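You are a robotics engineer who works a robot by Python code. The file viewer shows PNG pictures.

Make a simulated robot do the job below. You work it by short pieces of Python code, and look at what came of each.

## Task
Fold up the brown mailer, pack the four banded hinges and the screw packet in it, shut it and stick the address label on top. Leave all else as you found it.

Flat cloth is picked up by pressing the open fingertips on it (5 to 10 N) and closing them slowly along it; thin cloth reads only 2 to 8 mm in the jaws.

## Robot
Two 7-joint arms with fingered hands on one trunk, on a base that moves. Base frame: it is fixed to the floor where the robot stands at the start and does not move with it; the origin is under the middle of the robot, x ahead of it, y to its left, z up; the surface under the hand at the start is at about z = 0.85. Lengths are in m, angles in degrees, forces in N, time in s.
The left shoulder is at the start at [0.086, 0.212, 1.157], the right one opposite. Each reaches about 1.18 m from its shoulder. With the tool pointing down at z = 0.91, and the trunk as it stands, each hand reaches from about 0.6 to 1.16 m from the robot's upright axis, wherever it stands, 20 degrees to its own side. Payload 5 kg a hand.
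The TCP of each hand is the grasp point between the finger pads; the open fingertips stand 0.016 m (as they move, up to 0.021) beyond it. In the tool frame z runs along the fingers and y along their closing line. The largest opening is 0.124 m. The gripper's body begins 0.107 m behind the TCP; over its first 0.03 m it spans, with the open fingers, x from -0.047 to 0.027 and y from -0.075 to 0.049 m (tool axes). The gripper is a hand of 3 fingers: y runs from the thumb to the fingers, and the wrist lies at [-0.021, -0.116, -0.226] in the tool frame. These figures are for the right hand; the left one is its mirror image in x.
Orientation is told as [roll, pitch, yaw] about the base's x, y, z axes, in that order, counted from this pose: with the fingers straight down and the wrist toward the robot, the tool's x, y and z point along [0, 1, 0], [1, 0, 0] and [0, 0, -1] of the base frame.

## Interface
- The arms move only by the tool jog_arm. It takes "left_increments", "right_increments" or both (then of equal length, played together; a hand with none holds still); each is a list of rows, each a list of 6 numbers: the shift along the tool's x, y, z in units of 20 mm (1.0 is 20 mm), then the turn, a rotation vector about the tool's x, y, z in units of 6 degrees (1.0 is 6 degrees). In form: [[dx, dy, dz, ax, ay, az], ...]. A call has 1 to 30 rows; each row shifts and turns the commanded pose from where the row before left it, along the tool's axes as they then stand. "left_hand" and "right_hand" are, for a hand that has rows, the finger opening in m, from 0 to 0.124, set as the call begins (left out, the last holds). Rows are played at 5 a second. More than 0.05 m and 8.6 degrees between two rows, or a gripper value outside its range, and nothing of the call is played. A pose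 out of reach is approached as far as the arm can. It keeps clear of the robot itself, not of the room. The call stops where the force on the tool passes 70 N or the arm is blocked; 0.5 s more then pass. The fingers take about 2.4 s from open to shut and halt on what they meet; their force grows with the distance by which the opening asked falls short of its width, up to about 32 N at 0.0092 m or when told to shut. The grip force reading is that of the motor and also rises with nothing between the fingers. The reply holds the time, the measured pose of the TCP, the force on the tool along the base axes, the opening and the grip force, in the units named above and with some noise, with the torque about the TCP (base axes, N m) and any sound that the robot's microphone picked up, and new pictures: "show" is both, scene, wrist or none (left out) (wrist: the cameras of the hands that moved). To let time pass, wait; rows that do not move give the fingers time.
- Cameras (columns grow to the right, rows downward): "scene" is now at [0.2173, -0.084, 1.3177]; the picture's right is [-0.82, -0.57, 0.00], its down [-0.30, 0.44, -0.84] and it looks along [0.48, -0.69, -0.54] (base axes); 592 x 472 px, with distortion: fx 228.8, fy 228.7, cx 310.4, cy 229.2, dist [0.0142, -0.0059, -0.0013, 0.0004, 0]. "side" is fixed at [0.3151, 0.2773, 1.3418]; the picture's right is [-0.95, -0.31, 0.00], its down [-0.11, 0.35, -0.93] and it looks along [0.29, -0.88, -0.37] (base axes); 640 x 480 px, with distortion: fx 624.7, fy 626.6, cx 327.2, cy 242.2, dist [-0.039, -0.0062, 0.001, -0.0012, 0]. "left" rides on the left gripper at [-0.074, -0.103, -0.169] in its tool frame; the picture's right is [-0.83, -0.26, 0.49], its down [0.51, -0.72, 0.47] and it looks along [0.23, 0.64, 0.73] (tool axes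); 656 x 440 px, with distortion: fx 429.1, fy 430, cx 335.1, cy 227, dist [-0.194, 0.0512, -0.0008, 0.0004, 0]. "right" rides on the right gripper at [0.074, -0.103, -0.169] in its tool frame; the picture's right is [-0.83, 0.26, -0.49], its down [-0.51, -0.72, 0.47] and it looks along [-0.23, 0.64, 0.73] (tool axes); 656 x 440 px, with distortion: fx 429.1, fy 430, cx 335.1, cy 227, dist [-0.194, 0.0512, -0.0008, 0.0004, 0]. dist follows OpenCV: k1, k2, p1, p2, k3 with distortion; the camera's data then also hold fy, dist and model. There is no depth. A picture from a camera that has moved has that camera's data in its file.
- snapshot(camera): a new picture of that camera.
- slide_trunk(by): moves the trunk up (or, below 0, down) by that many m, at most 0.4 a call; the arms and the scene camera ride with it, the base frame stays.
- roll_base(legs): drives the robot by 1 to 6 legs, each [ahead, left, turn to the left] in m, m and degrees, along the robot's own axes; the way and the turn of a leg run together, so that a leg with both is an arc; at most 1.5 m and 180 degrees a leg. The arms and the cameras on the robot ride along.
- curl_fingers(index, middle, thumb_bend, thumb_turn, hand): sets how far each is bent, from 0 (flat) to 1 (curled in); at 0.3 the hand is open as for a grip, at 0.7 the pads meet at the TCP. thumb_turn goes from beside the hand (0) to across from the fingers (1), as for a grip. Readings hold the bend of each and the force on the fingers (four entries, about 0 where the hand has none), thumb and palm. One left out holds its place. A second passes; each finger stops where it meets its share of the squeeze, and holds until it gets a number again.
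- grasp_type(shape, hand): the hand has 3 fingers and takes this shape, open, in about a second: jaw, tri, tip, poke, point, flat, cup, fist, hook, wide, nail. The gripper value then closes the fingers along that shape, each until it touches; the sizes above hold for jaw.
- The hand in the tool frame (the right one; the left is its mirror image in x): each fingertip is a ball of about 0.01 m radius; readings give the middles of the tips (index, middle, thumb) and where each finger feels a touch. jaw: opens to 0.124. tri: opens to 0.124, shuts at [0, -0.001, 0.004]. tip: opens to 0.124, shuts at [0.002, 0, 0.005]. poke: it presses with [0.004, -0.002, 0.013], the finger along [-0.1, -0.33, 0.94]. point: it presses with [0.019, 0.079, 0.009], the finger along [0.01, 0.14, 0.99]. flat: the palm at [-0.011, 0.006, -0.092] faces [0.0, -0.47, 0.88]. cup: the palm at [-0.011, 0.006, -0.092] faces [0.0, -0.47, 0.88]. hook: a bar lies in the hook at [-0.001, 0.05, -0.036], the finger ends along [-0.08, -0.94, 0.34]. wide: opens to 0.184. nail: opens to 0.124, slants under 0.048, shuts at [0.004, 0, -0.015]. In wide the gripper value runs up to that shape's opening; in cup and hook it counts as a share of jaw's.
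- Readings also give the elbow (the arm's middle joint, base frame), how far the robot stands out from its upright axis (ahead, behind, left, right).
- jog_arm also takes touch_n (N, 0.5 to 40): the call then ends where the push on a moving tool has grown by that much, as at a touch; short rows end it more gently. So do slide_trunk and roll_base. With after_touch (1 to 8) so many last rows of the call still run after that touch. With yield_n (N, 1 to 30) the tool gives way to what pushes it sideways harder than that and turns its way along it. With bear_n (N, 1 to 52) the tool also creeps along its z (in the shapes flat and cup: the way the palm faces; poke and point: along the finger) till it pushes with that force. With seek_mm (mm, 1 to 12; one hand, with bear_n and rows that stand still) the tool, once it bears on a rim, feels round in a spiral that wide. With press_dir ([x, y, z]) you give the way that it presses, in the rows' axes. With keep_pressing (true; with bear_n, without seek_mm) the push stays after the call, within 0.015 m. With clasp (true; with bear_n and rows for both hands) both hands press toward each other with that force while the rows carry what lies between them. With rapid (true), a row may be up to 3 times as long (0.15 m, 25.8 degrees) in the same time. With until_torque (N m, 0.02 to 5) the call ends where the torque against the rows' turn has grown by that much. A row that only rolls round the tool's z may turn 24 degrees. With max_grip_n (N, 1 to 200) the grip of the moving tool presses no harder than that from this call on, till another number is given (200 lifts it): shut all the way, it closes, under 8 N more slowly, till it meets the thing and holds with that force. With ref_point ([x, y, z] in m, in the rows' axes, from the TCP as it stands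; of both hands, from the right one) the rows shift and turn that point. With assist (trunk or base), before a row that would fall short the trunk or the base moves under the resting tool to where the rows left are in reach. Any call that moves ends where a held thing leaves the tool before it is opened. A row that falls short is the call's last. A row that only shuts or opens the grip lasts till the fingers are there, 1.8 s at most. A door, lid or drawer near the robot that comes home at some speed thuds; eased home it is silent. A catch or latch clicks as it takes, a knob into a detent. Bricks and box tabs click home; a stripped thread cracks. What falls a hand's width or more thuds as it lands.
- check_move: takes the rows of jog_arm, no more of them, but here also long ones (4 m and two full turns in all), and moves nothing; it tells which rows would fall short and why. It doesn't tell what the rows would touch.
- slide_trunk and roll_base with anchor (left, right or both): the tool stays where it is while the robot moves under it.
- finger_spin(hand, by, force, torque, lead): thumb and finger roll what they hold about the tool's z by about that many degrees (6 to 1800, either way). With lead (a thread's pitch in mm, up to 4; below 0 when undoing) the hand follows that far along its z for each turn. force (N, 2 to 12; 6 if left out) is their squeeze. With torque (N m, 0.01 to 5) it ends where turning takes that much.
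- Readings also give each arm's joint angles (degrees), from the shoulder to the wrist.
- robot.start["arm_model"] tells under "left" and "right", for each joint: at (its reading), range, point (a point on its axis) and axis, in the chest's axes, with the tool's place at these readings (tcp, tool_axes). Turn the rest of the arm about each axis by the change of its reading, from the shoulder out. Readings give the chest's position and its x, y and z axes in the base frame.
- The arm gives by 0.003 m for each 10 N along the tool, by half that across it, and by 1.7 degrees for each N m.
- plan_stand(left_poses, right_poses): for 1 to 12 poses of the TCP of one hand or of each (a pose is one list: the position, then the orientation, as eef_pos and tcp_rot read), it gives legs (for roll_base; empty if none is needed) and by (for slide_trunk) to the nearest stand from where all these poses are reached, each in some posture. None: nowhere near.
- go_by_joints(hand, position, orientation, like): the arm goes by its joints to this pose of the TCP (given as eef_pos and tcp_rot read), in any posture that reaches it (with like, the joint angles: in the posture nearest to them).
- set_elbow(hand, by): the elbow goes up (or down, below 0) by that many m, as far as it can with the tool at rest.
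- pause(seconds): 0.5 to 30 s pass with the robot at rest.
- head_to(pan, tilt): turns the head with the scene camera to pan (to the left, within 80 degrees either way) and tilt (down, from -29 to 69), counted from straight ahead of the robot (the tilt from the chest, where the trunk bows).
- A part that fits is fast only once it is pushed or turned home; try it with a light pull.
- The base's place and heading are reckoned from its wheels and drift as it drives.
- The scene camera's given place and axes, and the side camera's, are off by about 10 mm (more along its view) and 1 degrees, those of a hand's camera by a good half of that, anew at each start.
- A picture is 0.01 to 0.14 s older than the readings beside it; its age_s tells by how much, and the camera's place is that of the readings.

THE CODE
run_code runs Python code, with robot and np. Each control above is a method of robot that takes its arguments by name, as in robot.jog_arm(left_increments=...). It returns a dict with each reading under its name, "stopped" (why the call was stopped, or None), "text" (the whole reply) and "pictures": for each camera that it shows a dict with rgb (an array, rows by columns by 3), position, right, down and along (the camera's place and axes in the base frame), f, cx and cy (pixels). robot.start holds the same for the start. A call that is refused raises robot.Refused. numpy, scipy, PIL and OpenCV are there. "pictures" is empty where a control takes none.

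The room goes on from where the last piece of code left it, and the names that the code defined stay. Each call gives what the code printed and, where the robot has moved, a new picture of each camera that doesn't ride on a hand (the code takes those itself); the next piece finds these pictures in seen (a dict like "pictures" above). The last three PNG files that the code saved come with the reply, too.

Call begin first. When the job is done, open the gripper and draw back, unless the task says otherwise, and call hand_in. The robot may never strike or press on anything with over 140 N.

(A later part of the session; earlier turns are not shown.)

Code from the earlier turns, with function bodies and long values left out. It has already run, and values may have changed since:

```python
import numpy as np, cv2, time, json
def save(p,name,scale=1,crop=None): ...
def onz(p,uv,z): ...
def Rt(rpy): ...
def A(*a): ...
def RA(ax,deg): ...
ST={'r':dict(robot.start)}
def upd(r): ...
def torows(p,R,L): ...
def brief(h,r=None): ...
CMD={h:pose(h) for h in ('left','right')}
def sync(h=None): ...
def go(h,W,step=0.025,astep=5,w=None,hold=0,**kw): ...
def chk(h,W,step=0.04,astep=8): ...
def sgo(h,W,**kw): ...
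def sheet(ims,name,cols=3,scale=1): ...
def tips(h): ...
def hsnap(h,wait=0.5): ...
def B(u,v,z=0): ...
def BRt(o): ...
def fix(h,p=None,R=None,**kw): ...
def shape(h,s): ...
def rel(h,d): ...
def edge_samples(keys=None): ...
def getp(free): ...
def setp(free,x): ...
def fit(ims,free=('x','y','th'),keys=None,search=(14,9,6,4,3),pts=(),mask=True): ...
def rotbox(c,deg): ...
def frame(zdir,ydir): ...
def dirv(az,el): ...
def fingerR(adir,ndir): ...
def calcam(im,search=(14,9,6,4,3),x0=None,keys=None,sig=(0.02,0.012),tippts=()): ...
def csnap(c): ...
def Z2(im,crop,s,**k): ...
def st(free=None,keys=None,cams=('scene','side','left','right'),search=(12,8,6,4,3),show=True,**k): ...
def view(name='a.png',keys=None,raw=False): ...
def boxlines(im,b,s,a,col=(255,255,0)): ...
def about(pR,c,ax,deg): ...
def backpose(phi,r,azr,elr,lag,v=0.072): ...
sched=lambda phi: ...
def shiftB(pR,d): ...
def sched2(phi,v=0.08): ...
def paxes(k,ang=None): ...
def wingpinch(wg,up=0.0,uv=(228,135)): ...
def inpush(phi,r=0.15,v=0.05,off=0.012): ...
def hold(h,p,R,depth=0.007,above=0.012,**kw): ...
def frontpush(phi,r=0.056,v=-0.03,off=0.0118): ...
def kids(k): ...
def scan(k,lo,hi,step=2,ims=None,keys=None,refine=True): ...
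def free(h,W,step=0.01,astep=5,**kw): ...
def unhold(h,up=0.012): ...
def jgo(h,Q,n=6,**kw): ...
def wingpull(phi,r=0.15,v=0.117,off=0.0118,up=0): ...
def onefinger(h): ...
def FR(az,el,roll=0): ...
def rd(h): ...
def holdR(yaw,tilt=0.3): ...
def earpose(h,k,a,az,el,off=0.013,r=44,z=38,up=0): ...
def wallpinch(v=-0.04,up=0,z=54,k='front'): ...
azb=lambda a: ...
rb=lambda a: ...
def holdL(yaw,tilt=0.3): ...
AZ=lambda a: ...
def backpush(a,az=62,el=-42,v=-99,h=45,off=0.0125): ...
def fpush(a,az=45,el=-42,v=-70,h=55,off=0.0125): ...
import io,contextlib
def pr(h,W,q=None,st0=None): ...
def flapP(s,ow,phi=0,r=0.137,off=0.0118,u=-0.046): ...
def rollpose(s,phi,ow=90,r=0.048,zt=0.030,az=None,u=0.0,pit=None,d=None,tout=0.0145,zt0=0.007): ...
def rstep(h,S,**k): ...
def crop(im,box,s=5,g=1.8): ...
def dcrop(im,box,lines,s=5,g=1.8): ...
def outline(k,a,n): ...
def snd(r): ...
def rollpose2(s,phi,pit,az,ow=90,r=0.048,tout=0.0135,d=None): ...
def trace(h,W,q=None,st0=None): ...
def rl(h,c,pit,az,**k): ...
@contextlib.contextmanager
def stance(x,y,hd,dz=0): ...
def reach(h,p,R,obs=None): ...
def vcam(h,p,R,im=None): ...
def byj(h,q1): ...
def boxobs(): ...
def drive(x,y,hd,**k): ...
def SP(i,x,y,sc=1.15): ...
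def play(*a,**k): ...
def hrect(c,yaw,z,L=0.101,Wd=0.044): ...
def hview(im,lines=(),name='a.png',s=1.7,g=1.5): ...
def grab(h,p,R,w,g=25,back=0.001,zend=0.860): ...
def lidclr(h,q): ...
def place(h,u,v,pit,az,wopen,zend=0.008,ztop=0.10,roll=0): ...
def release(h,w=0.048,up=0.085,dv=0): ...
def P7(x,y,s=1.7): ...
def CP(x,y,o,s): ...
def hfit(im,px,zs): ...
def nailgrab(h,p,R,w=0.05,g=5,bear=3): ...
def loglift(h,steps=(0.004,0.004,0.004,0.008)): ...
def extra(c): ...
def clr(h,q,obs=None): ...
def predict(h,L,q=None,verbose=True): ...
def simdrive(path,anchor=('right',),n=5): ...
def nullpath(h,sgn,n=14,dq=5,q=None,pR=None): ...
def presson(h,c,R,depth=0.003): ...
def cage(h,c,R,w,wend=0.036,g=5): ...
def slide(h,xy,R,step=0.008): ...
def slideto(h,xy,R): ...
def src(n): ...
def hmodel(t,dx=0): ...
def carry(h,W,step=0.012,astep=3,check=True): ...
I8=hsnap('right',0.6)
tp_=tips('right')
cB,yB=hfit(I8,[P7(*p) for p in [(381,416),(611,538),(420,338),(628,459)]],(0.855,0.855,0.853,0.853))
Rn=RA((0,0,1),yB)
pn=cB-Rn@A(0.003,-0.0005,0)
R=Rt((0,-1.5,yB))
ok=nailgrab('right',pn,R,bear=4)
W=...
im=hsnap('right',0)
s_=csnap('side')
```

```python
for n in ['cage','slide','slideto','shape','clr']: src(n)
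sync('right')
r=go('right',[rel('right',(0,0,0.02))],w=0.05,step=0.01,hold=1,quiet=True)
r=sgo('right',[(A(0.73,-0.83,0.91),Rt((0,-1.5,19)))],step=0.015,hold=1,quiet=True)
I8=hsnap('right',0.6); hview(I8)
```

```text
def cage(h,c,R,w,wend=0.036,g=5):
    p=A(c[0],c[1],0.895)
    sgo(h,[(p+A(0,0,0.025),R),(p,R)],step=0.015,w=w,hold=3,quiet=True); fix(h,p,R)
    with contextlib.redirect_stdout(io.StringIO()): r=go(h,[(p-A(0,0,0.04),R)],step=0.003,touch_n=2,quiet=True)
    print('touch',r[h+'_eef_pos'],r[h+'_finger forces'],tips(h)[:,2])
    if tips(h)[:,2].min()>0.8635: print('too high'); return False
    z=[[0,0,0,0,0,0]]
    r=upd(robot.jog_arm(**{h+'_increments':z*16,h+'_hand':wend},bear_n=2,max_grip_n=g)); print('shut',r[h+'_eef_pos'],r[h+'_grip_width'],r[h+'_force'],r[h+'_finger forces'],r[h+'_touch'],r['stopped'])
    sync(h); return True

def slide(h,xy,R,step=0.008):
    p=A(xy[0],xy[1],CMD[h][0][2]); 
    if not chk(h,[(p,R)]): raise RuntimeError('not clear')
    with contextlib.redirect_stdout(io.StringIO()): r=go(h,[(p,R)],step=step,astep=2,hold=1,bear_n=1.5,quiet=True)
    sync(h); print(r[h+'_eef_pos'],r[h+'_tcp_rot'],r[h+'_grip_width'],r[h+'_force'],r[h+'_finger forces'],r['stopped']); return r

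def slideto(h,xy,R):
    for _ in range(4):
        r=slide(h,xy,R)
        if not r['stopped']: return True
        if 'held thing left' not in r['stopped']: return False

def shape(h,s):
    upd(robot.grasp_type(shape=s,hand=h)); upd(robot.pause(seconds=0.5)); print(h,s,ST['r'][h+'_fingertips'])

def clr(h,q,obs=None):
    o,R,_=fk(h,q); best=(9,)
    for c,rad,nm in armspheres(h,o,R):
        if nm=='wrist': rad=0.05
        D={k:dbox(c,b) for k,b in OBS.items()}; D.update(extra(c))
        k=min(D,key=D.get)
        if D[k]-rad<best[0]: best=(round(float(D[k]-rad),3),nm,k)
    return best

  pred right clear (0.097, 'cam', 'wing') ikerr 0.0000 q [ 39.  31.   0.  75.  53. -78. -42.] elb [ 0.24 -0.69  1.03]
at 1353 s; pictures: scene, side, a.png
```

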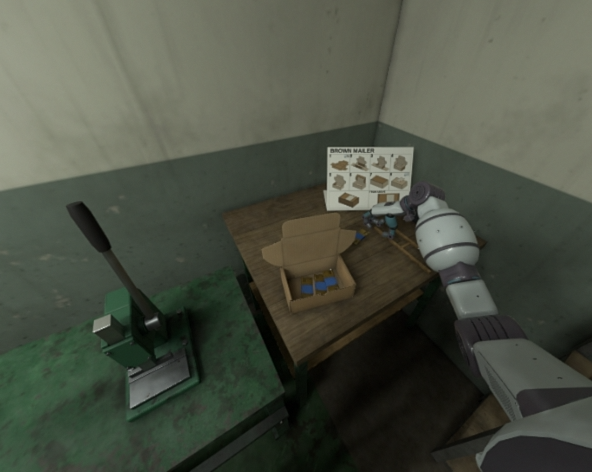

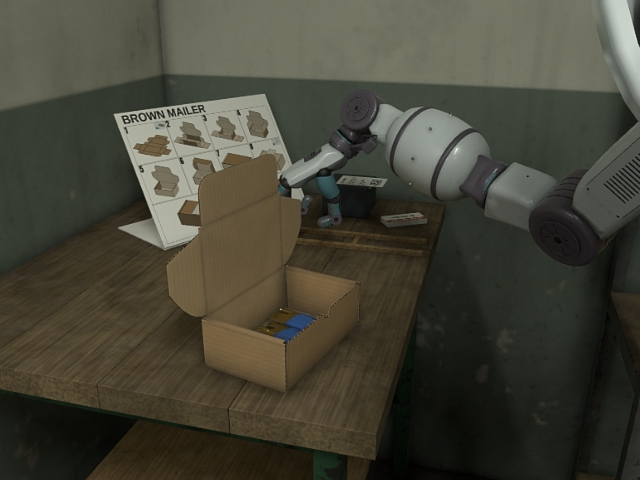

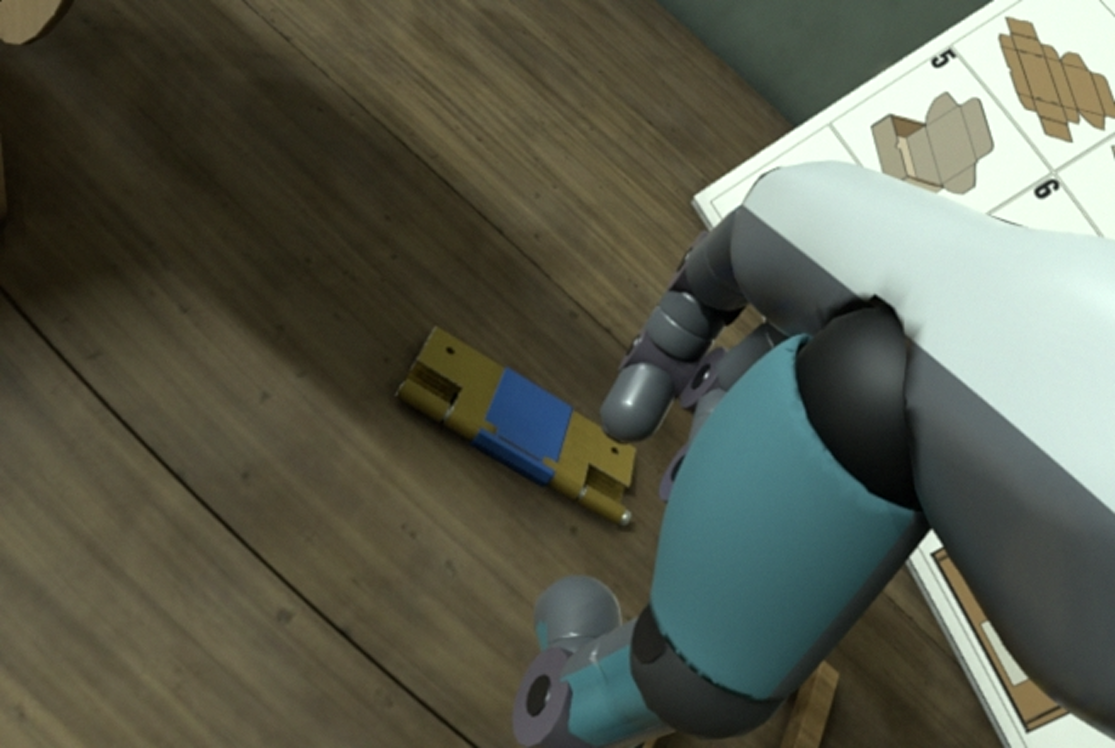

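```python
cB,yB=hfit(I8,[P7(*p) for p in [(395,398),(619,527),(435,326),(637,448)]],(0.855,0.855,0.853,0.853))
r=go('right',[rel('right',(0,0,0.02))],step=0.01,quiet=True)
shape('right','jaw')
r=go('right',[rel('right',(0,0,0))],w=0.062,hold=5,quiet=True)
Rn=RA((0,0,1),yB); R=Rt((0,0,yB)); c=cB+Rn@A(0,0.002,0)
for az in (75,85,90):
  print(pr('right',[(A(c[0],c[1],0.866),R),(A(0.63,-0.775,0.866),Rt((0,0,40))),(B(-0.05,-0.22,0.014),BRt((0,0,az))),(B(-0.19,-0.20,0.0),BRt((0,0,az)))]))
ok=cage('right',c,R,0.062)
hview(hsnap('right',0))
```

```text
[ 0.7875 -0.7982  0.854 ] 18.3 W 0.0432 L 0.10285
right jaw [[0.0097, 0.0707, 0.0039], [-0.0167, 0.0711, 0.0053], [0.0002, -0.0729, 0.0023]]
((0.067, 'cam', 'wing'), np.float64(0.0), [-2.0, 39.0, 10.0, 113.0, 76.0, -91.0, -69.0], [-0.04, -0.68, 1.0])
((0.067, 'cam', 'wing'), np.float64(0.0), [1.0, 41.0, 7.0, 111.0, 79.0, -95.0, -76.0], [-0.03, -0.69, 1.01])
((0.067, 'cam', 'wing'), np.float64(0.0), [3.0, 42.0, 5.0, 110.0, 80.0, -97.0, -80.0], [-0.02, -0.7, 1.01])
  pred right clear (0.068, 'cam', 'wing') ikerr 0.0000 q [ 45.  26.  -5.  68.  49. -76. -40.] elb [ 0.29 -0.68  1.04]
touch [0.787, -0.7958, 0.8672] [0.2, 0.0, 0.1, 0.1, 0.2, 0.1] [0.8625 0.8618 0.863 ]
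shut [0.7867, -0.7955, 0.8674] 0.0349 [0.4, 0.1, 1.2] [1.0, 0.4, 0.0, 0.0, 0.5, 0.1] [[0.0097, 0.0249, 0.014], [-0.0146, 0.0231, 0.0118], [0.0026, -0.0271, 0.0138]] None
at 1368 s; pictures: scene, side, a.png
```

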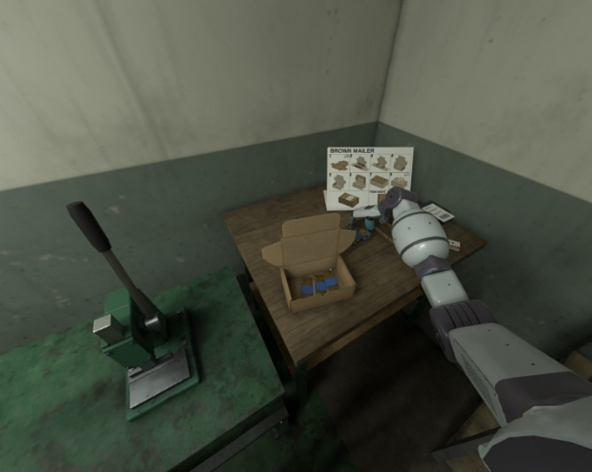

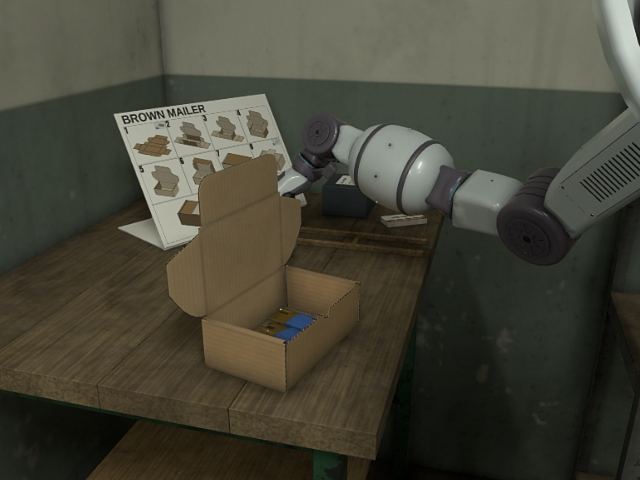

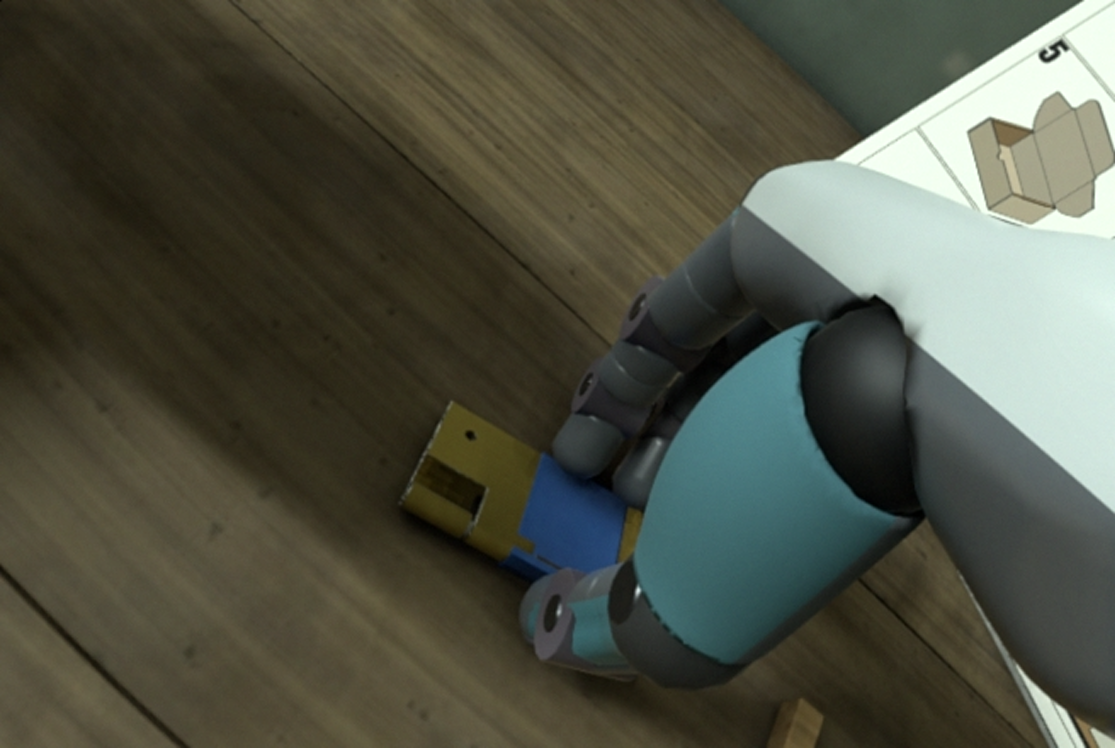

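```python
ok=slideto('right',(0.66,-0.795),Rt((0,0,12)))
ok=ok and slideto('right',(0.56,-0.78),Rt((0,0,20)))
I9=hsnap('right',0.5); hview(I9)
```

```text
pred right clear (0.07, 'cam', 'wing') ikerr 0.0000 q [ 26.  31.   3.  89.  49. -75. -31.] elb [ 0.15 -0.68  0.99]
[0.781, -0.7969, 0.866] [0.0, -0.1, 17.6] 0.0359 [-0.6, -0.6, 2.6] [1.9, 0.0, 0.0, 0.1, 1.9, 0.0] stopped in row 3 (right hand): the held thing left the tool; the commanded pose is now the measured one
  pred right clear (0.072, 'cam', 'wing') ikerr 0.0000 q [ 26.  31.   3.  88.  50. -75. -31.] elb [ 0.15 -0.68  0.99]
[0.6584, -0.7936, 0.8677] [-0.3, 0.1, 12.2] 0.0366 [-0.8, 0.4, 2.3] [2.1, 0.0, 0.0, 0.0, 0.1, 0.1] None
  pred right clear (0.101, 'upper', 'shelf') ikerr 0.0000 q [ 14.  36.   9.  99.  59. -78. -37.] elb [ 0.06 -0.68  0.99]
[0.5612, -0.7822, 0.8663] [0.1, -0.2, 19.9] 0.0352 [1.0, -0.3, 3.9] [3.9, 0.0, 0.0, 0.0, 0.1, 0.1] None
at 1376 s; pictures: scene, side, a.png
```

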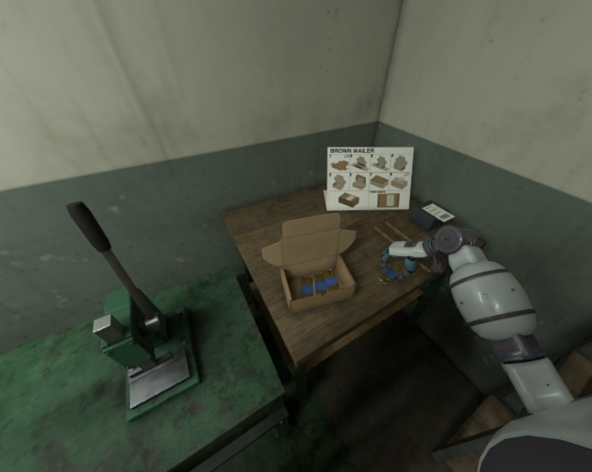

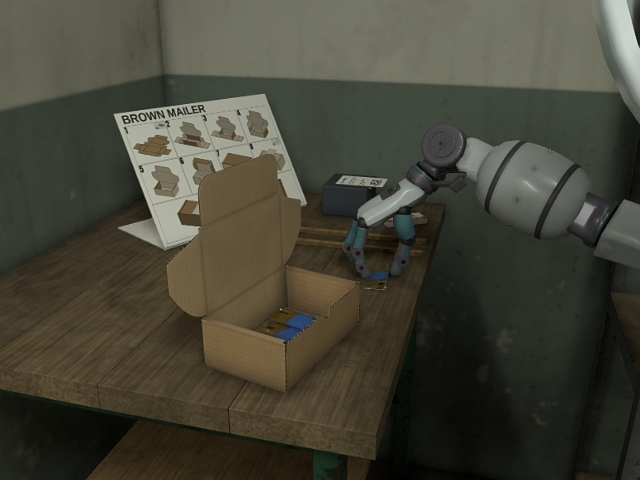

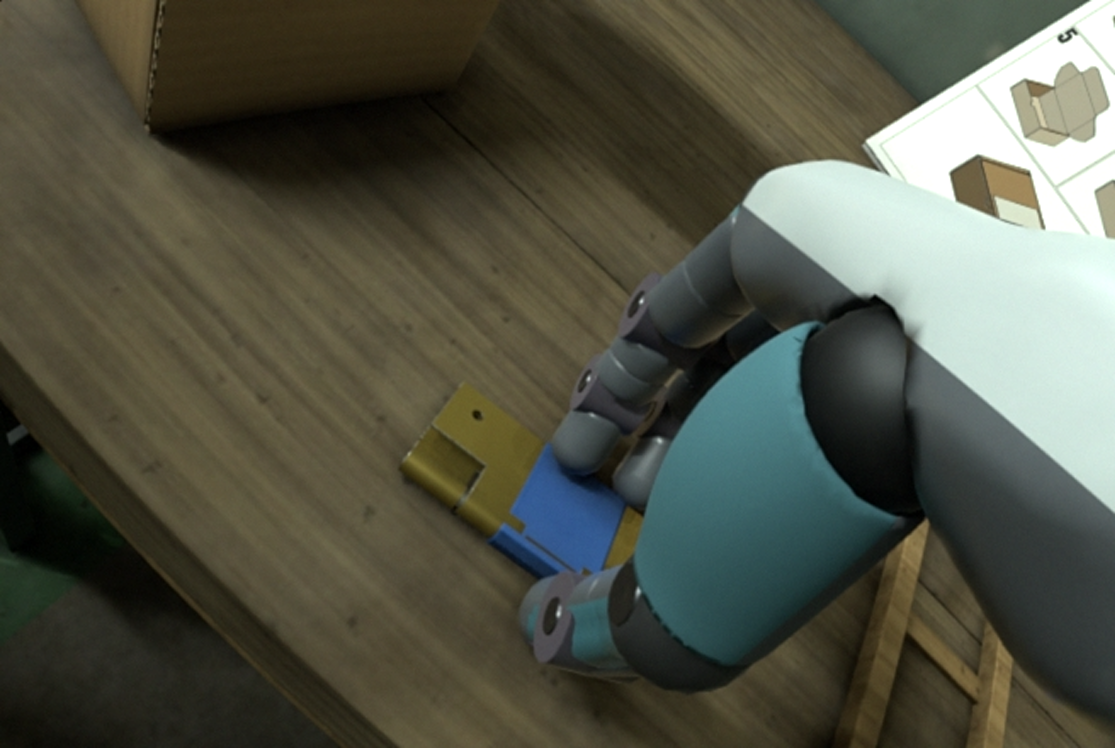

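```python
E=np.vstack([onz(I9,P7(*p),0.851) for p in [(0,342),(190,545),(382,748)]]); print(E, np.degrees(np.arctan2(*(E[0]-E[2])[[1,0]])))
save(crop(I9,(0,180,260,440),4,2.2),'a.png')
for y in (-0.70,-0.75,-0.80):
  for yaw in (85,90):
    W=[(A(0.54,y,0.866),Rt((0,0,yaw))),(A(0.445,y,0.856),Rt((0,0,yaw)))]
    print(y,yaw,pr('right',W), robot.check_move(right_increments=torows(*CMD['right'],W))['text'][:100])
print([ (j['range']) for j in robot.start['arm_model']['right']['joints']] if 'joints' in robot.start['arm_model']['right'] else robot.start['arm_model']['right'].keys())
```

```text
[[ 0.4723 -0.6381  0.851 ]
 [ 0.477  -0.7124  0.851 ]
 [ 0.4765 -0.7815  0.851 ]] 91.69330423770255
-0.7 85 ((0.048, 'upper', 'shelf'), np.float64(0.0), [11.0, 46.0, -2.0, 101.0, 84.0, -98.0, -87.0], [0.02, -0.74, 1.04]) every row is in reach
right fingertips at the last pose, as now bent (base frame): [[0.438, -0.671, 
-0.7 90 ((0.044, 'upper', 'shelf'), np.float64(0.0), [13.0, 47.0, -4.0, 100.0, 85.0, -100.0, -90.0], [0.03, -0.74, 1.04]) every row is in reach
right fingertips at the last pose, as now bent (base frame): [[0.435, -0.672, 
-0.75 85 ((0.036, 'upper', 'shelf'), np.float64(0.0), [13.0, 48.0, -1.0, 95.0, 86.0, -100.0, -91.0], [0.03, -0.75, 1.05]) every row is in reach
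right fingertips at the last pose, as now bent (base frame): [[0.438, -0.721, 
-0.75 90 ((0.032, 'upper', 'shelf'), np.float64(0.0), [15.0, 48.0, -3.0, 94.0, 86.0, -102.0, -95.0], [0.04, -0.75, 1.06]) every row is in reach
right fingertips at the last pose, as now bent (base frame): [[0.435, -0.722, 
-0.8 85 ((0.025, 'upper', 'shelf'), np.float64(0.0), [16.0, 49.0, -1.0, 88.0, 86.0, -102.0, -97.0], [0.04, -0.76, 1.06]) every row is in reach
right fingertips at the last pose, as now bent (base frame): [[0.438, -0.771, 
-0.8 90 ((0.021, 'upper', 'shelf'), np.float64(0.0), [18.0, 50.0, -3.0, 88.0, 86.0, -104.0, -100.0], [0.05, -0.76, 1.07]) every row is in reach
right fingertips at the last pose, as now bent (base frame): [[0.435, -0.772, 
dict_keys(['at', 'range', 'point', 'axis', 'slides', 'tcp', 'tool_axes'])
at 1376 s; pictures: scene, side, a.png
```

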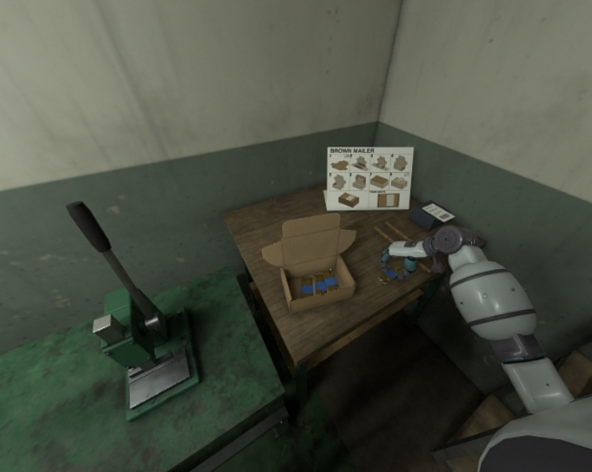

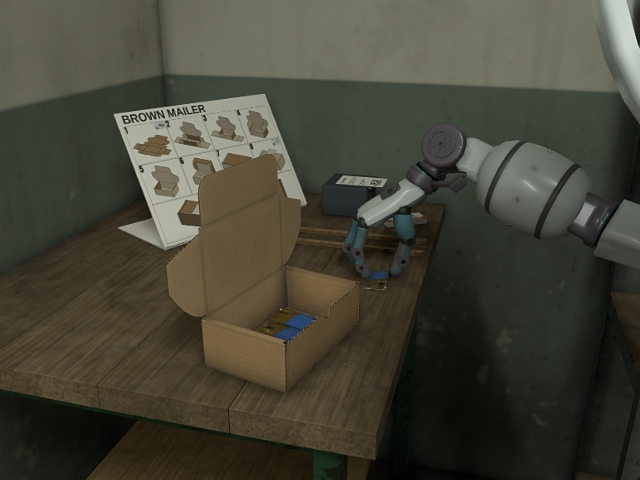

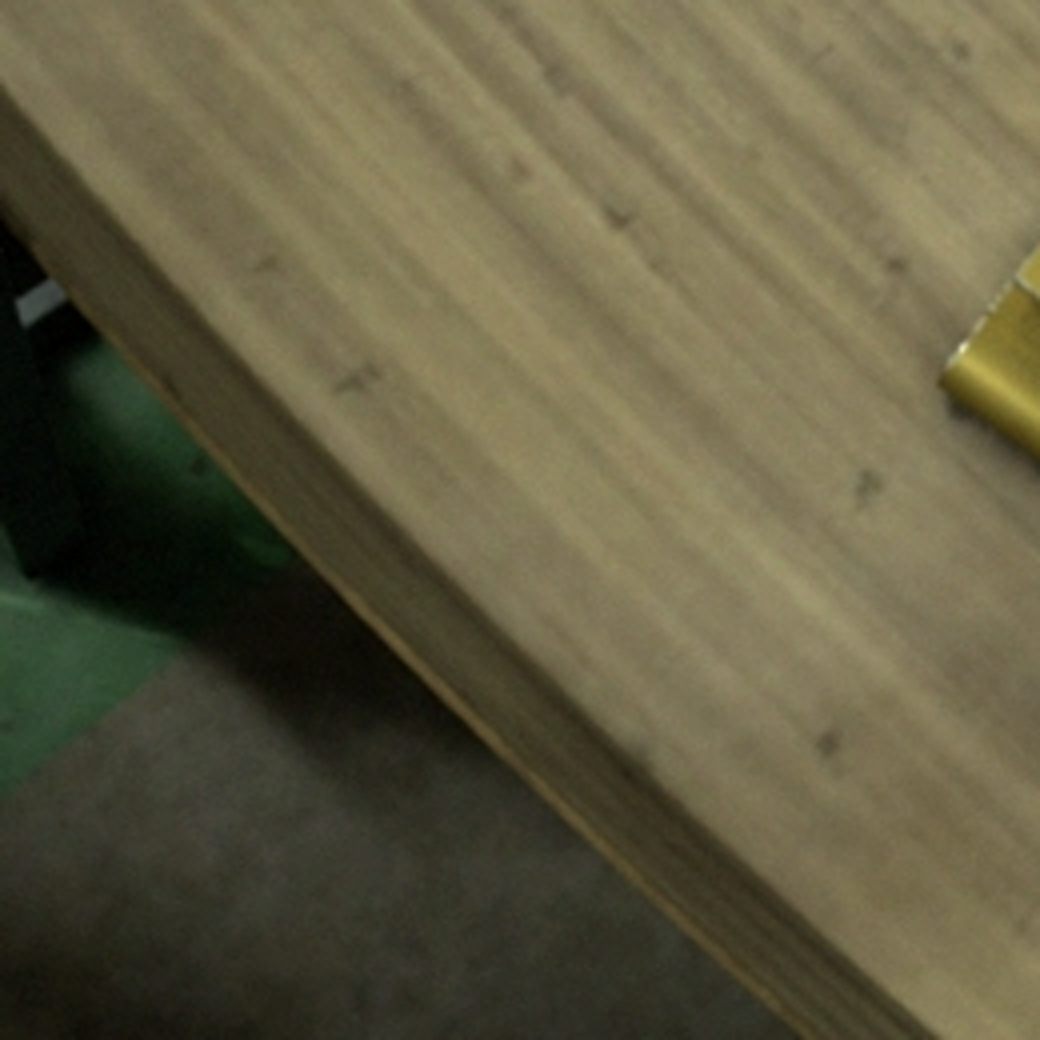

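```python
E=np.vstack([onz(I9,p,0.851) for p in [(0,201),(117.5,327),(235,439.5)]]); print(E, np.degrees(np.arctan2(*(E[0]-E[2])[[1,0]])))
z=[[0,0,0,0,0,0]]
r=upd(robot.jog_arm(right_increments=z*6,right_hand=0.062)); sync('right')
r=free('right',[rel('right',(0,0,0.03))])
r=free('right',[(CMD['right'][0]+A(-0.03,-0.04,0.01),None)])
I9=hsnap('right',0.6); hview(I9)
```

```text
[[ 0.4724 -0.6381  0.851 ]
 [ 0.477  -0.7162  0.851 ]
 [ 0.4797 -0.7848  0.851 ]] 92.87626802360548
at 1382 s; pictures: scene, side, a.png
```

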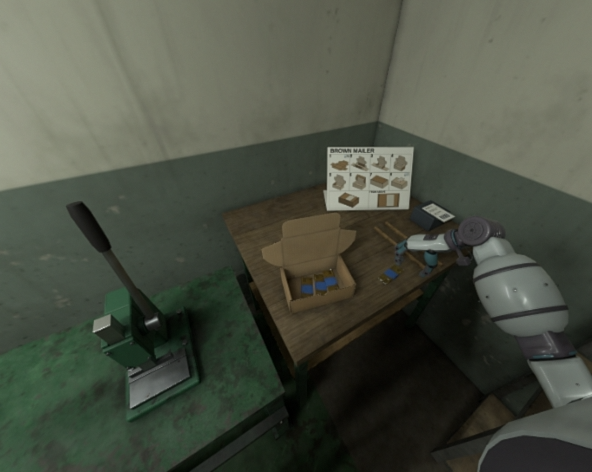

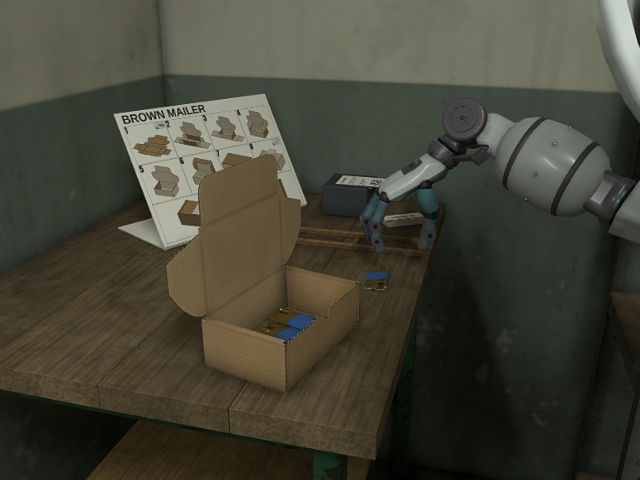

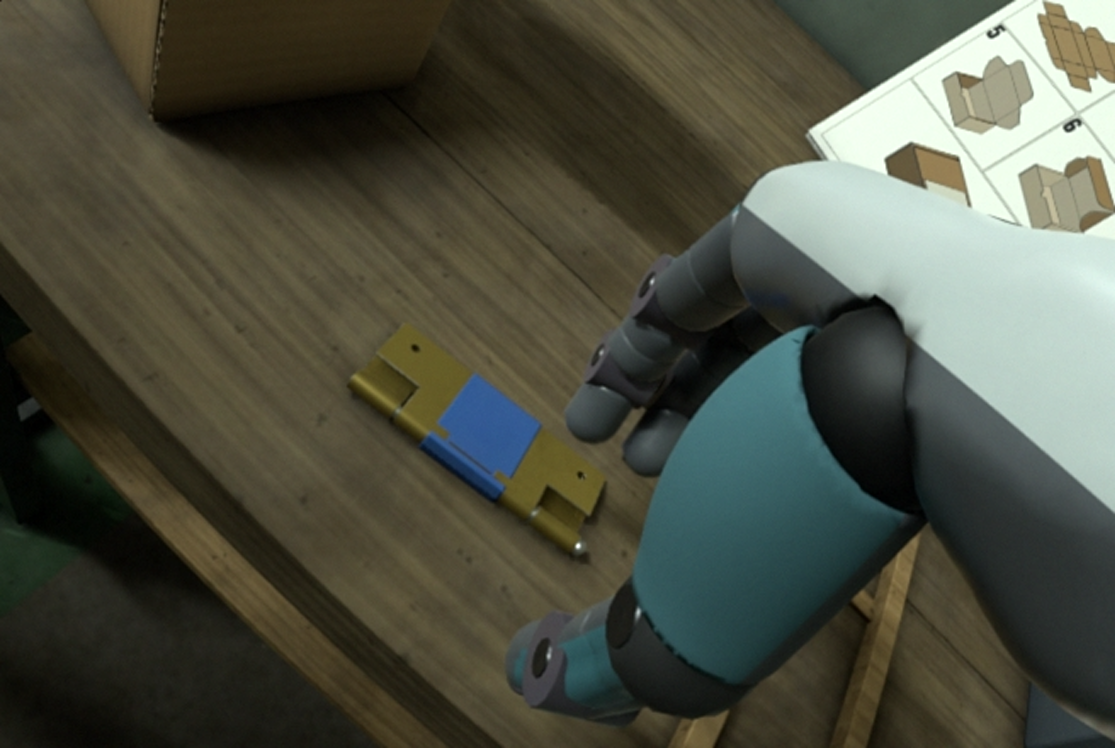

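```python
cB,yB=hfit(I9,[P7(*p) for p in [(346,387),(571,557),(403,323),(607,480)]],(0.855,0.855,0.853,0.853))
Rn=RA((0,0,1),yB); R=Rt((0,0,yB)); c=cB+Rn@A(0,0.003,0)
ok=cage('right',c,R,0.062,wend=0.040)
def slide(h,xy,R,step=0.008,bear=1.5):
    p=A(xy[0],xy[1],CMD[h][0][2]); 
    if not chk(h,[(p,R)]): raise RuntimeError('not clear')
    with contextlib.redirect_stdout(io.StringIO()): r=go(h,[(p,R)],step=step,astep=2,hold=1,bear_n=bear,quiet=True)
    sync(h); print(r[h+'_eef_pos'],r[h+'_tcp_rot'],r[h+'_grip_width'],r[h+'_force'],r[h+'_finger forces'],r['stopped']); return r
T=[]
if ok:
    for xy,yw in (((0.555,-0.765),50),((0.55,-0.74),92)):
        slideto('right',xy,Rt((0,0,yw))); T.append(crop(hsnap('right',0),(0,100,500,440),1.6,1.5))
    sheet(T,'a.png',2)
```

```text
[ 0.5648 -0.7779  0.854 ] 10.7 W 0.0412 L 0.1032
  pred right clear (0.083, 'fore', 'shelf') ikerr 0.0000 q [ 13.  36.   9. 104.  53. -77. -25.] elb [ 0.05 -0.68  0.99]
touch [0.5633, -0.7772, 0.8655] [0.0, 0.5, 0.0, 0.1, 0.0, 0.0] [0.8608 0.8598 0.8619]
shut [0.565, -0.7758, 0.8669] 0.0401 [-0.2, 0.7, 1.7] [1.3, 0.0, 0.0, 0.0, 0.2, 0.0] [[0.0134, 0.0309, 0.0165], None, None] stopped in row 4 (right hand): the held thing left the tool; the commanded pose is now the measured one
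  pred right clear (0.061, 'upper', 'shelf') ikerr 0.0000 q [ 19.  41.   1.  92.  75. -86. -63.] elb [ 0.08 -0.73  1.02]
[0.5545, -0.7662, 0.867] [-0.2, -0.1, 49.5] 0.0413 [-0.3, 0.5, 0.9] [1.2, 0.0, 0.1, 0.0, 1.2, 0.0] None
  pred right clear (0.055, 'upper', 'shelf') ikerr 0.0000 q [  31.   42.  -13.   84.   82. -105.  -95.] elb [ 0.15 -0.75  1.05]
[0.55, -0.7398, 0.8673] [0.0, -0.1, 92.2] 0.0406 [-0.3, -1.0, 1.4] [0.5, 0.0, 0.0, 0.0, 1.8, 0.0] None
at 1398 s; pictures: scene, side, a.png
```

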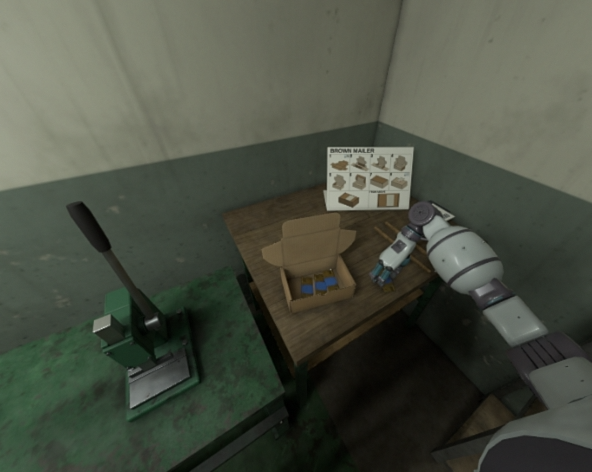

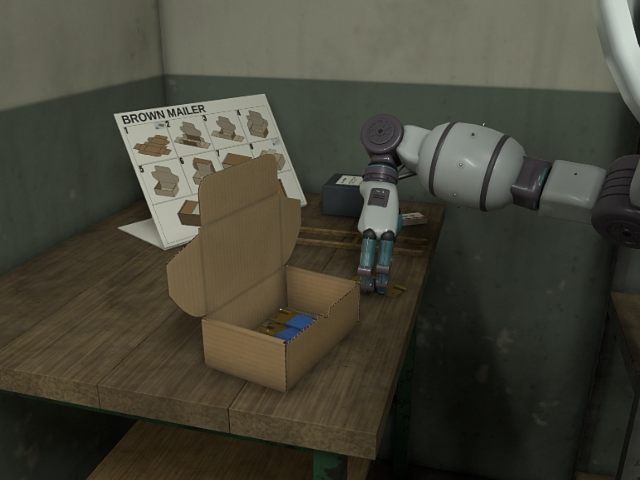

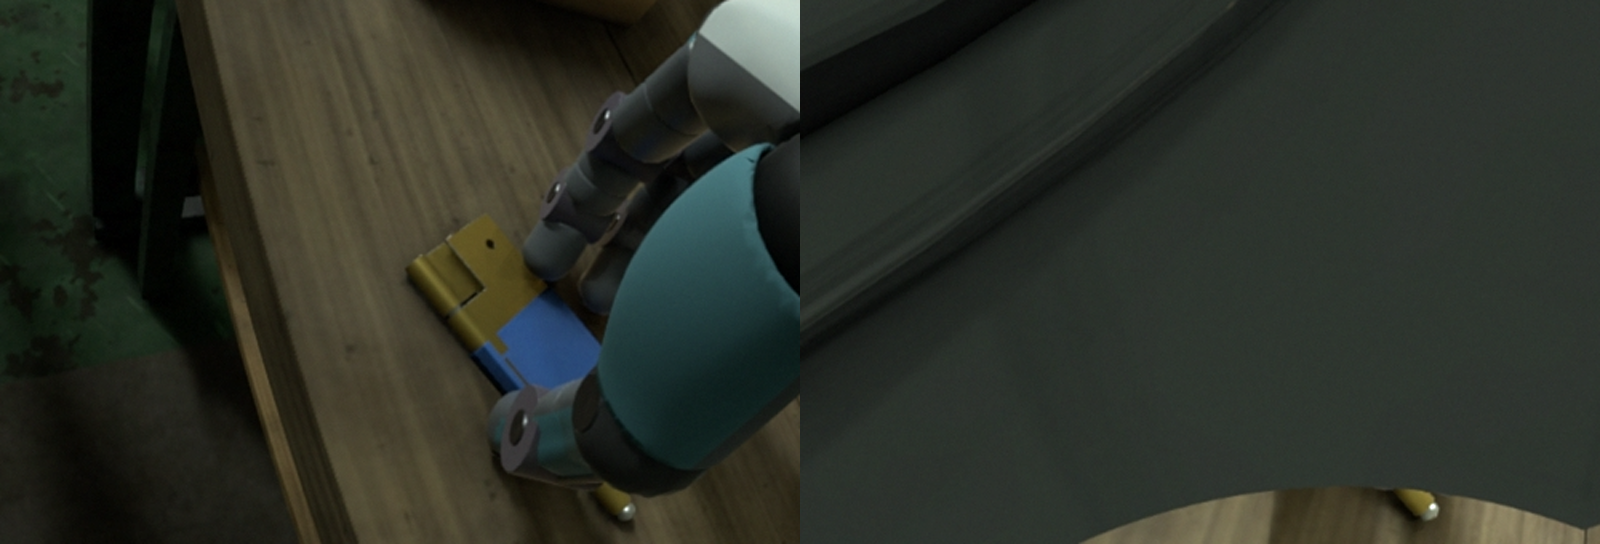

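```python
r=upd(robot.jog_arm(right_increments=z*6,right_hand=0.07)); sync('right')
r=free('right',[rel('right',(0,0,0.035))])
r=sgo('right',[(A(0.55,-0.80,0.92),Rt((0,0,20)))],step=0.015,hold=1,quiet=True)
I9=hsnap('right',0.6); hview(I9)
```

```text
pred right clear (0.006, 'upper', 'shelf') ikerr 0.0000 q [ 12.  52.   1. 102.  71. -68. -29.] elb [ 0.02 -0.77  1.08]
Traceback (most recent call last):
  File "code209", line 3, in <module>
    r=sgo('right',[(A(0.55,-0.80,0.92),Rt((0,0,20)))],step=0.015,hold=1,quiet=True)
  File "code15", line 44, in sgo
    if not chk(h,W): raise RuntimeError('not clear')
                     ^^^^^^^^^^^^^^^^^^^^^^^^^^^^^^^
RuntimeError: not clear
at 1402 s; pictures: scene, side
```

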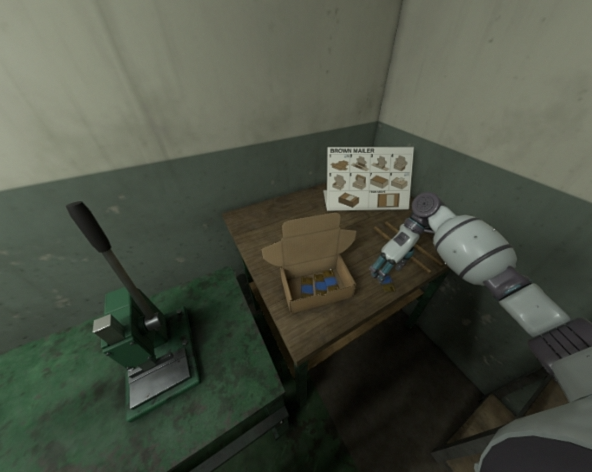

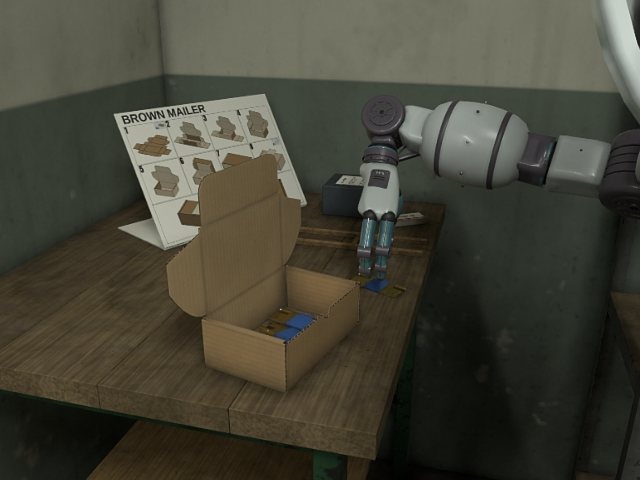

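```python
brief('right')
r=sgo('right',[(A(0.57,-0.75,0.92),Rt((0,0,45)))],step=0.015,hold=1,quiet=True); brief('right')
r=upd(robot.set_elbow(hand='right',by=-0.05)); sync('right'); brief('right')
print(pr('right',[(A(0.55,-0.80,0.92),Rt((0,0,20)))]))
```

```text
right pos [0.5493, -0.7391, 0.9008] rot [0.0, 0.0, 92.5] F [0.4, -0.5, -0.3] w 0.0705 ff [0.0, 0.0, 0.1, 0.1, 0.0, 0.0] elb [0.1417, -0.7732, 1.0883] q [34.6, 47.9, -19.5, 85.9, 88.9, -101.8, -92.4] 
  pred right clear (0.012, 'upper', 'shelf') ikerr 0.0000 q [ 22.  50.  -7.  98.  80. -78. -51.] elb [ 0.07 -0.77  1.08]
Traceback (most recent call last):
  File "code210", line 2, in <module>
    r=sgo('right',[(A(0.57,-0.75,0.92),Rt((0,0,45)))],step=0.015,hold=1,quiet=True); brief('right')
  File "code15", line 44, in sgo
    if not chk(h,W): raise RuntimeError('not clear')
                     ^^^^^^^^^^^^^^^^^^^^^^^^^^^^^^^
RuntimeError: not clear
at 1402 s; pictures: scene, side
```

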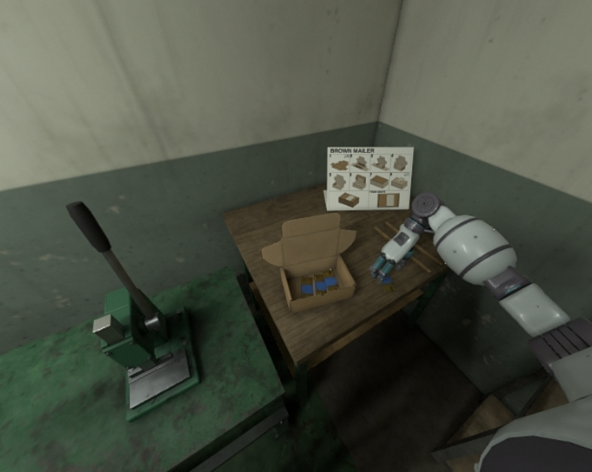

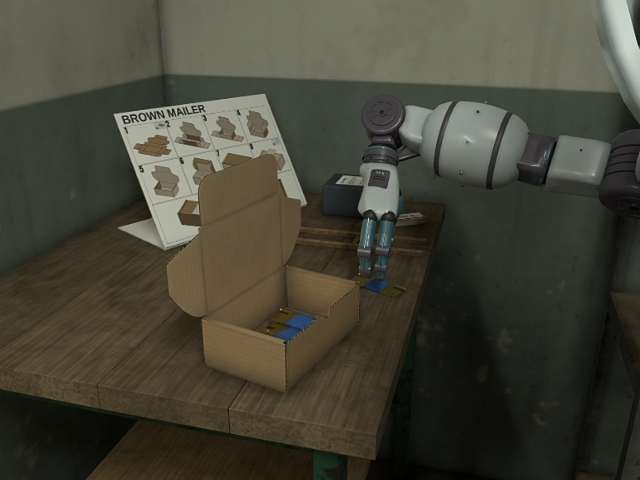

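```python
W=[(A(0.65,-0.79,0.93),Rt((0,0,50)))]
print(pr('right',W))
r=sgo('right',W,step=0.015,hold=1,quiet=True); brief('right')
r=upd(robot.set_elbow(hand='right',by=-0.07)); sync('right'); brief('right')
print(pr('right',[(A(0.55,-0.80,0.92),Rt((0,0,20)))]))
```

```text
((0.042, 'upper', 'shelf'), np.float64(0.0), [38.0, 45.0, -14.0, 81.0, 80.0, -85.0, -61.0], [0.17, -0.77, 1.08])
  pred right clear (0.043, 'upper', 'shelf') ikerr 0.0000 q [ 38.  45. -14.  81.  80. -85. -61.] elb [ 0.17 -0.77  1.08]
right pos [0.6477, -0.7895, 0.9302] rot [0.3, 0.1, 49.9] F [0.2, -0.3, -0.3] w 0.0705 ff [0.1, 0.0, 0.1, 0.0, 0.0, 0.0] elb [0.1749, -0.7646, 1.0846] q [38.2, 44.4, -14.0, 80.4, 79.4, -85.0, -61.0] 
right pos [0.6507, -0.7883, 0.9286] rot [0.3, -0.4, 49.8] F [0.3, 0.7, -0.2] w 0.0705 ff [0.0, 0.0, 0.0, 0.0, 0.1, 0.0] elb [0.2328, -0.6739, 1.0137] q [37.2, 27.2, 8.9, 80.3, 58.3, -102.1, -67.9] 
((0.152, 'fore', 'table'), np.float64(0.0), [20.0, 24.0, 23.0, 102.0, 50.0, -95.0, -45.0], [0.12, -0.63, 0.95])
at 1405 s; pictures: scene, side
```

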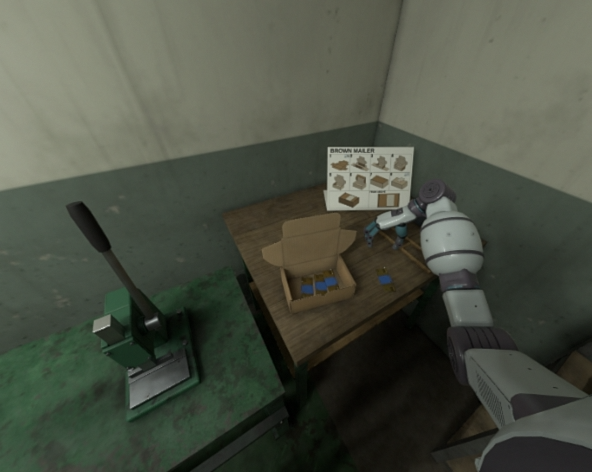

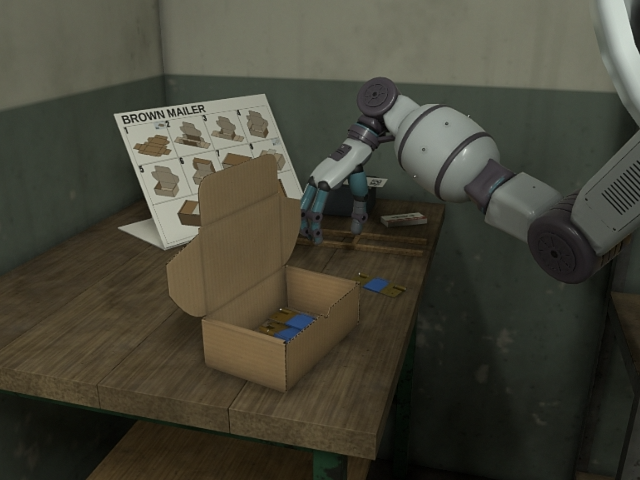

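```python
r=sgo('right',[(A(0.56,-0.79,0.915),Rt((0,0,20)))],step=0.015,hold=1,quiet=True)
I9=hsnap('right',0.6); hview(I9)
```

```text
pred right clear (0.149, 'fore', 'table') ikerr 0.0000 q [ 20.  24.  21. 102.  49. -94. -44.] elb [ 0.13 -0.62  0.95]
at 1408 s; pictures: scene, side, a.png
```

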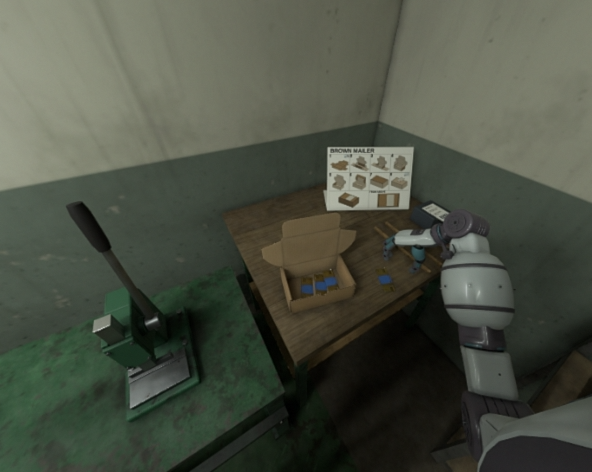

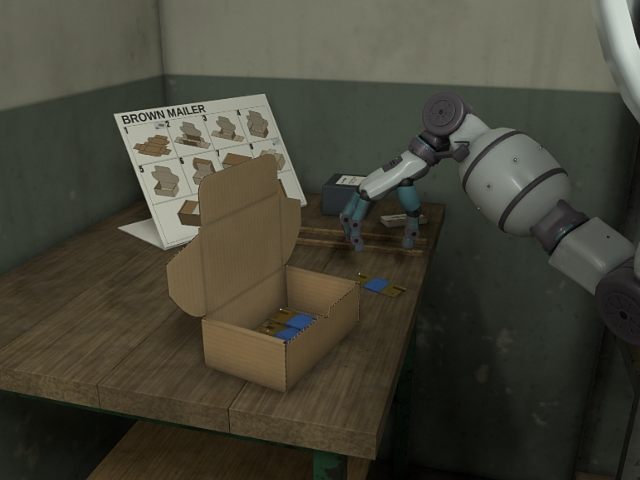

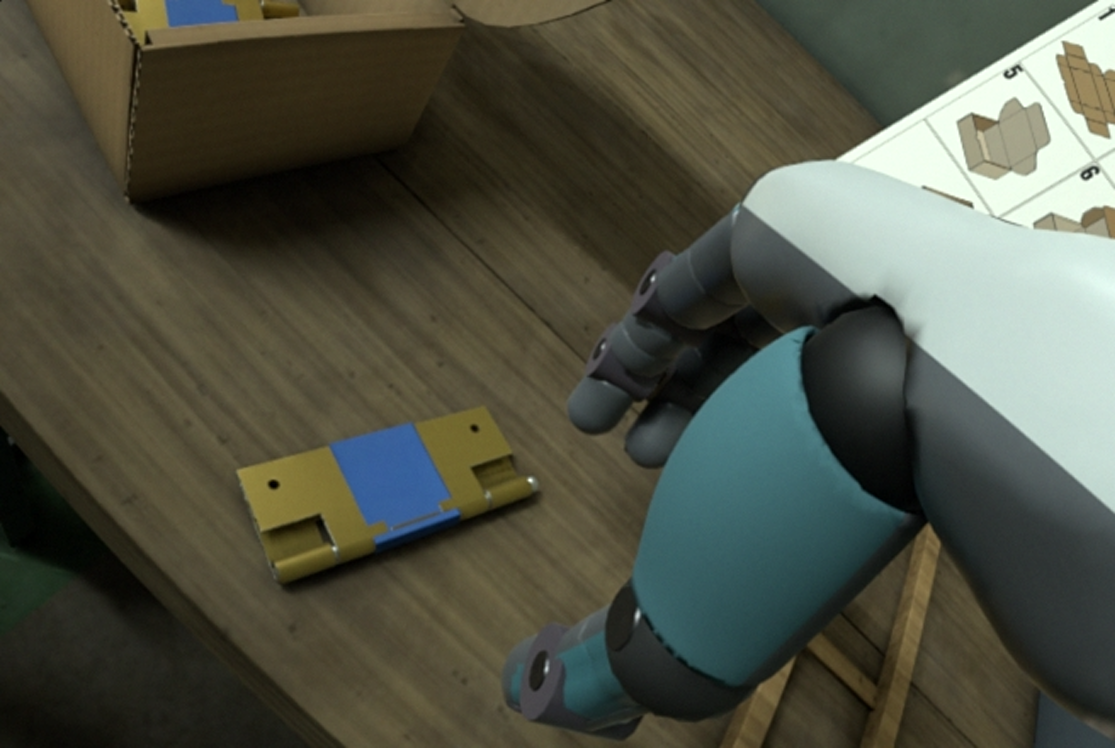

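```python
cB,yB=hfit(I9,[P7(*p) for p in [(279,583),(530,495),(236,469),(485,406)]],(0.855,0.855,0.855,0.855))
Rn=RA((0,0,1),yB)   # x: knuckle->free edge, y: toward outer end
def tipgoal(h,k,P_,R):  # TCP such that tip k is over P_
    t=A(ST['r'][h+'_fingertips'])[k]; p=A(P_)-R@t; return p
R=Rt((0,0,10))
r=go('right',[(A(0.585,-0.80,0.90),R)],w=0.004,hold=8,quiet=True)
c0=cB+Rn@A(-0.021-0.010-0.006,-0.036,0); c1=c0+RA((0,0,1),yB+10)@A(0.006+0.023,0,0)
p0=tipgoal('right',0,c0,R); p1=tipgoal('right',0,c1,R); print(p0,p1)
fix('right',A(p0[0],p0[1],0.885),R); fix('right',A(p0[0],p0[1],0.885),R)
with contextlib.redirect_stdout(io.StringIO()): r=go('right',[(A(p0[0],p0[1],0.858),R)],step=0.003,touch_n=1.5,quiet=True)
print(r['right_eef_pos'],tips('right').round(4).tolist()); zc=r['right_eef_pos'][2]
if tips('right')[:,2].min()<0.863:
    r=free('right',[(A(p0[0],p0[1],zc+0.001),R),(A(p1[0],p1[1],zc+0.001),R)],step=0.003,hold=1)
    r=free('right',[rel('right',(0,-0.006,0)),rel('right',(0,-0.01,0.03))],step=0.008)
r=sgo('right',[(A(0.56,-0.79,0.915),Rt((0,0,20)))],step=0.015,hold=1,quiet=True)
I9=hsnap('right',0.6); hview(I9)
```

```text
[ 0.5546 -0.7409  0.855 ] 67.8 W 0.0404 L 0.10125
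[ 0.5634 -0.7982  0.86  ] [ 0.5695 -0.7699  0.86  ]
[0.5639, -0.7964, 0.866] [[0.5745, -0.7869, 0.8609], [0.5789, -0.8093, 0.8608], [0.5509, -0.7992, 0.8621]]
  pred right clear (0.148, 'fore', 'table') ikerr 0.0000 q [ 20.  23.  22. 101.  48. -95. -44.] elb [ 0.13 -0.62  0.95]
at 1420 s; pictures: scene, side, a.png
```

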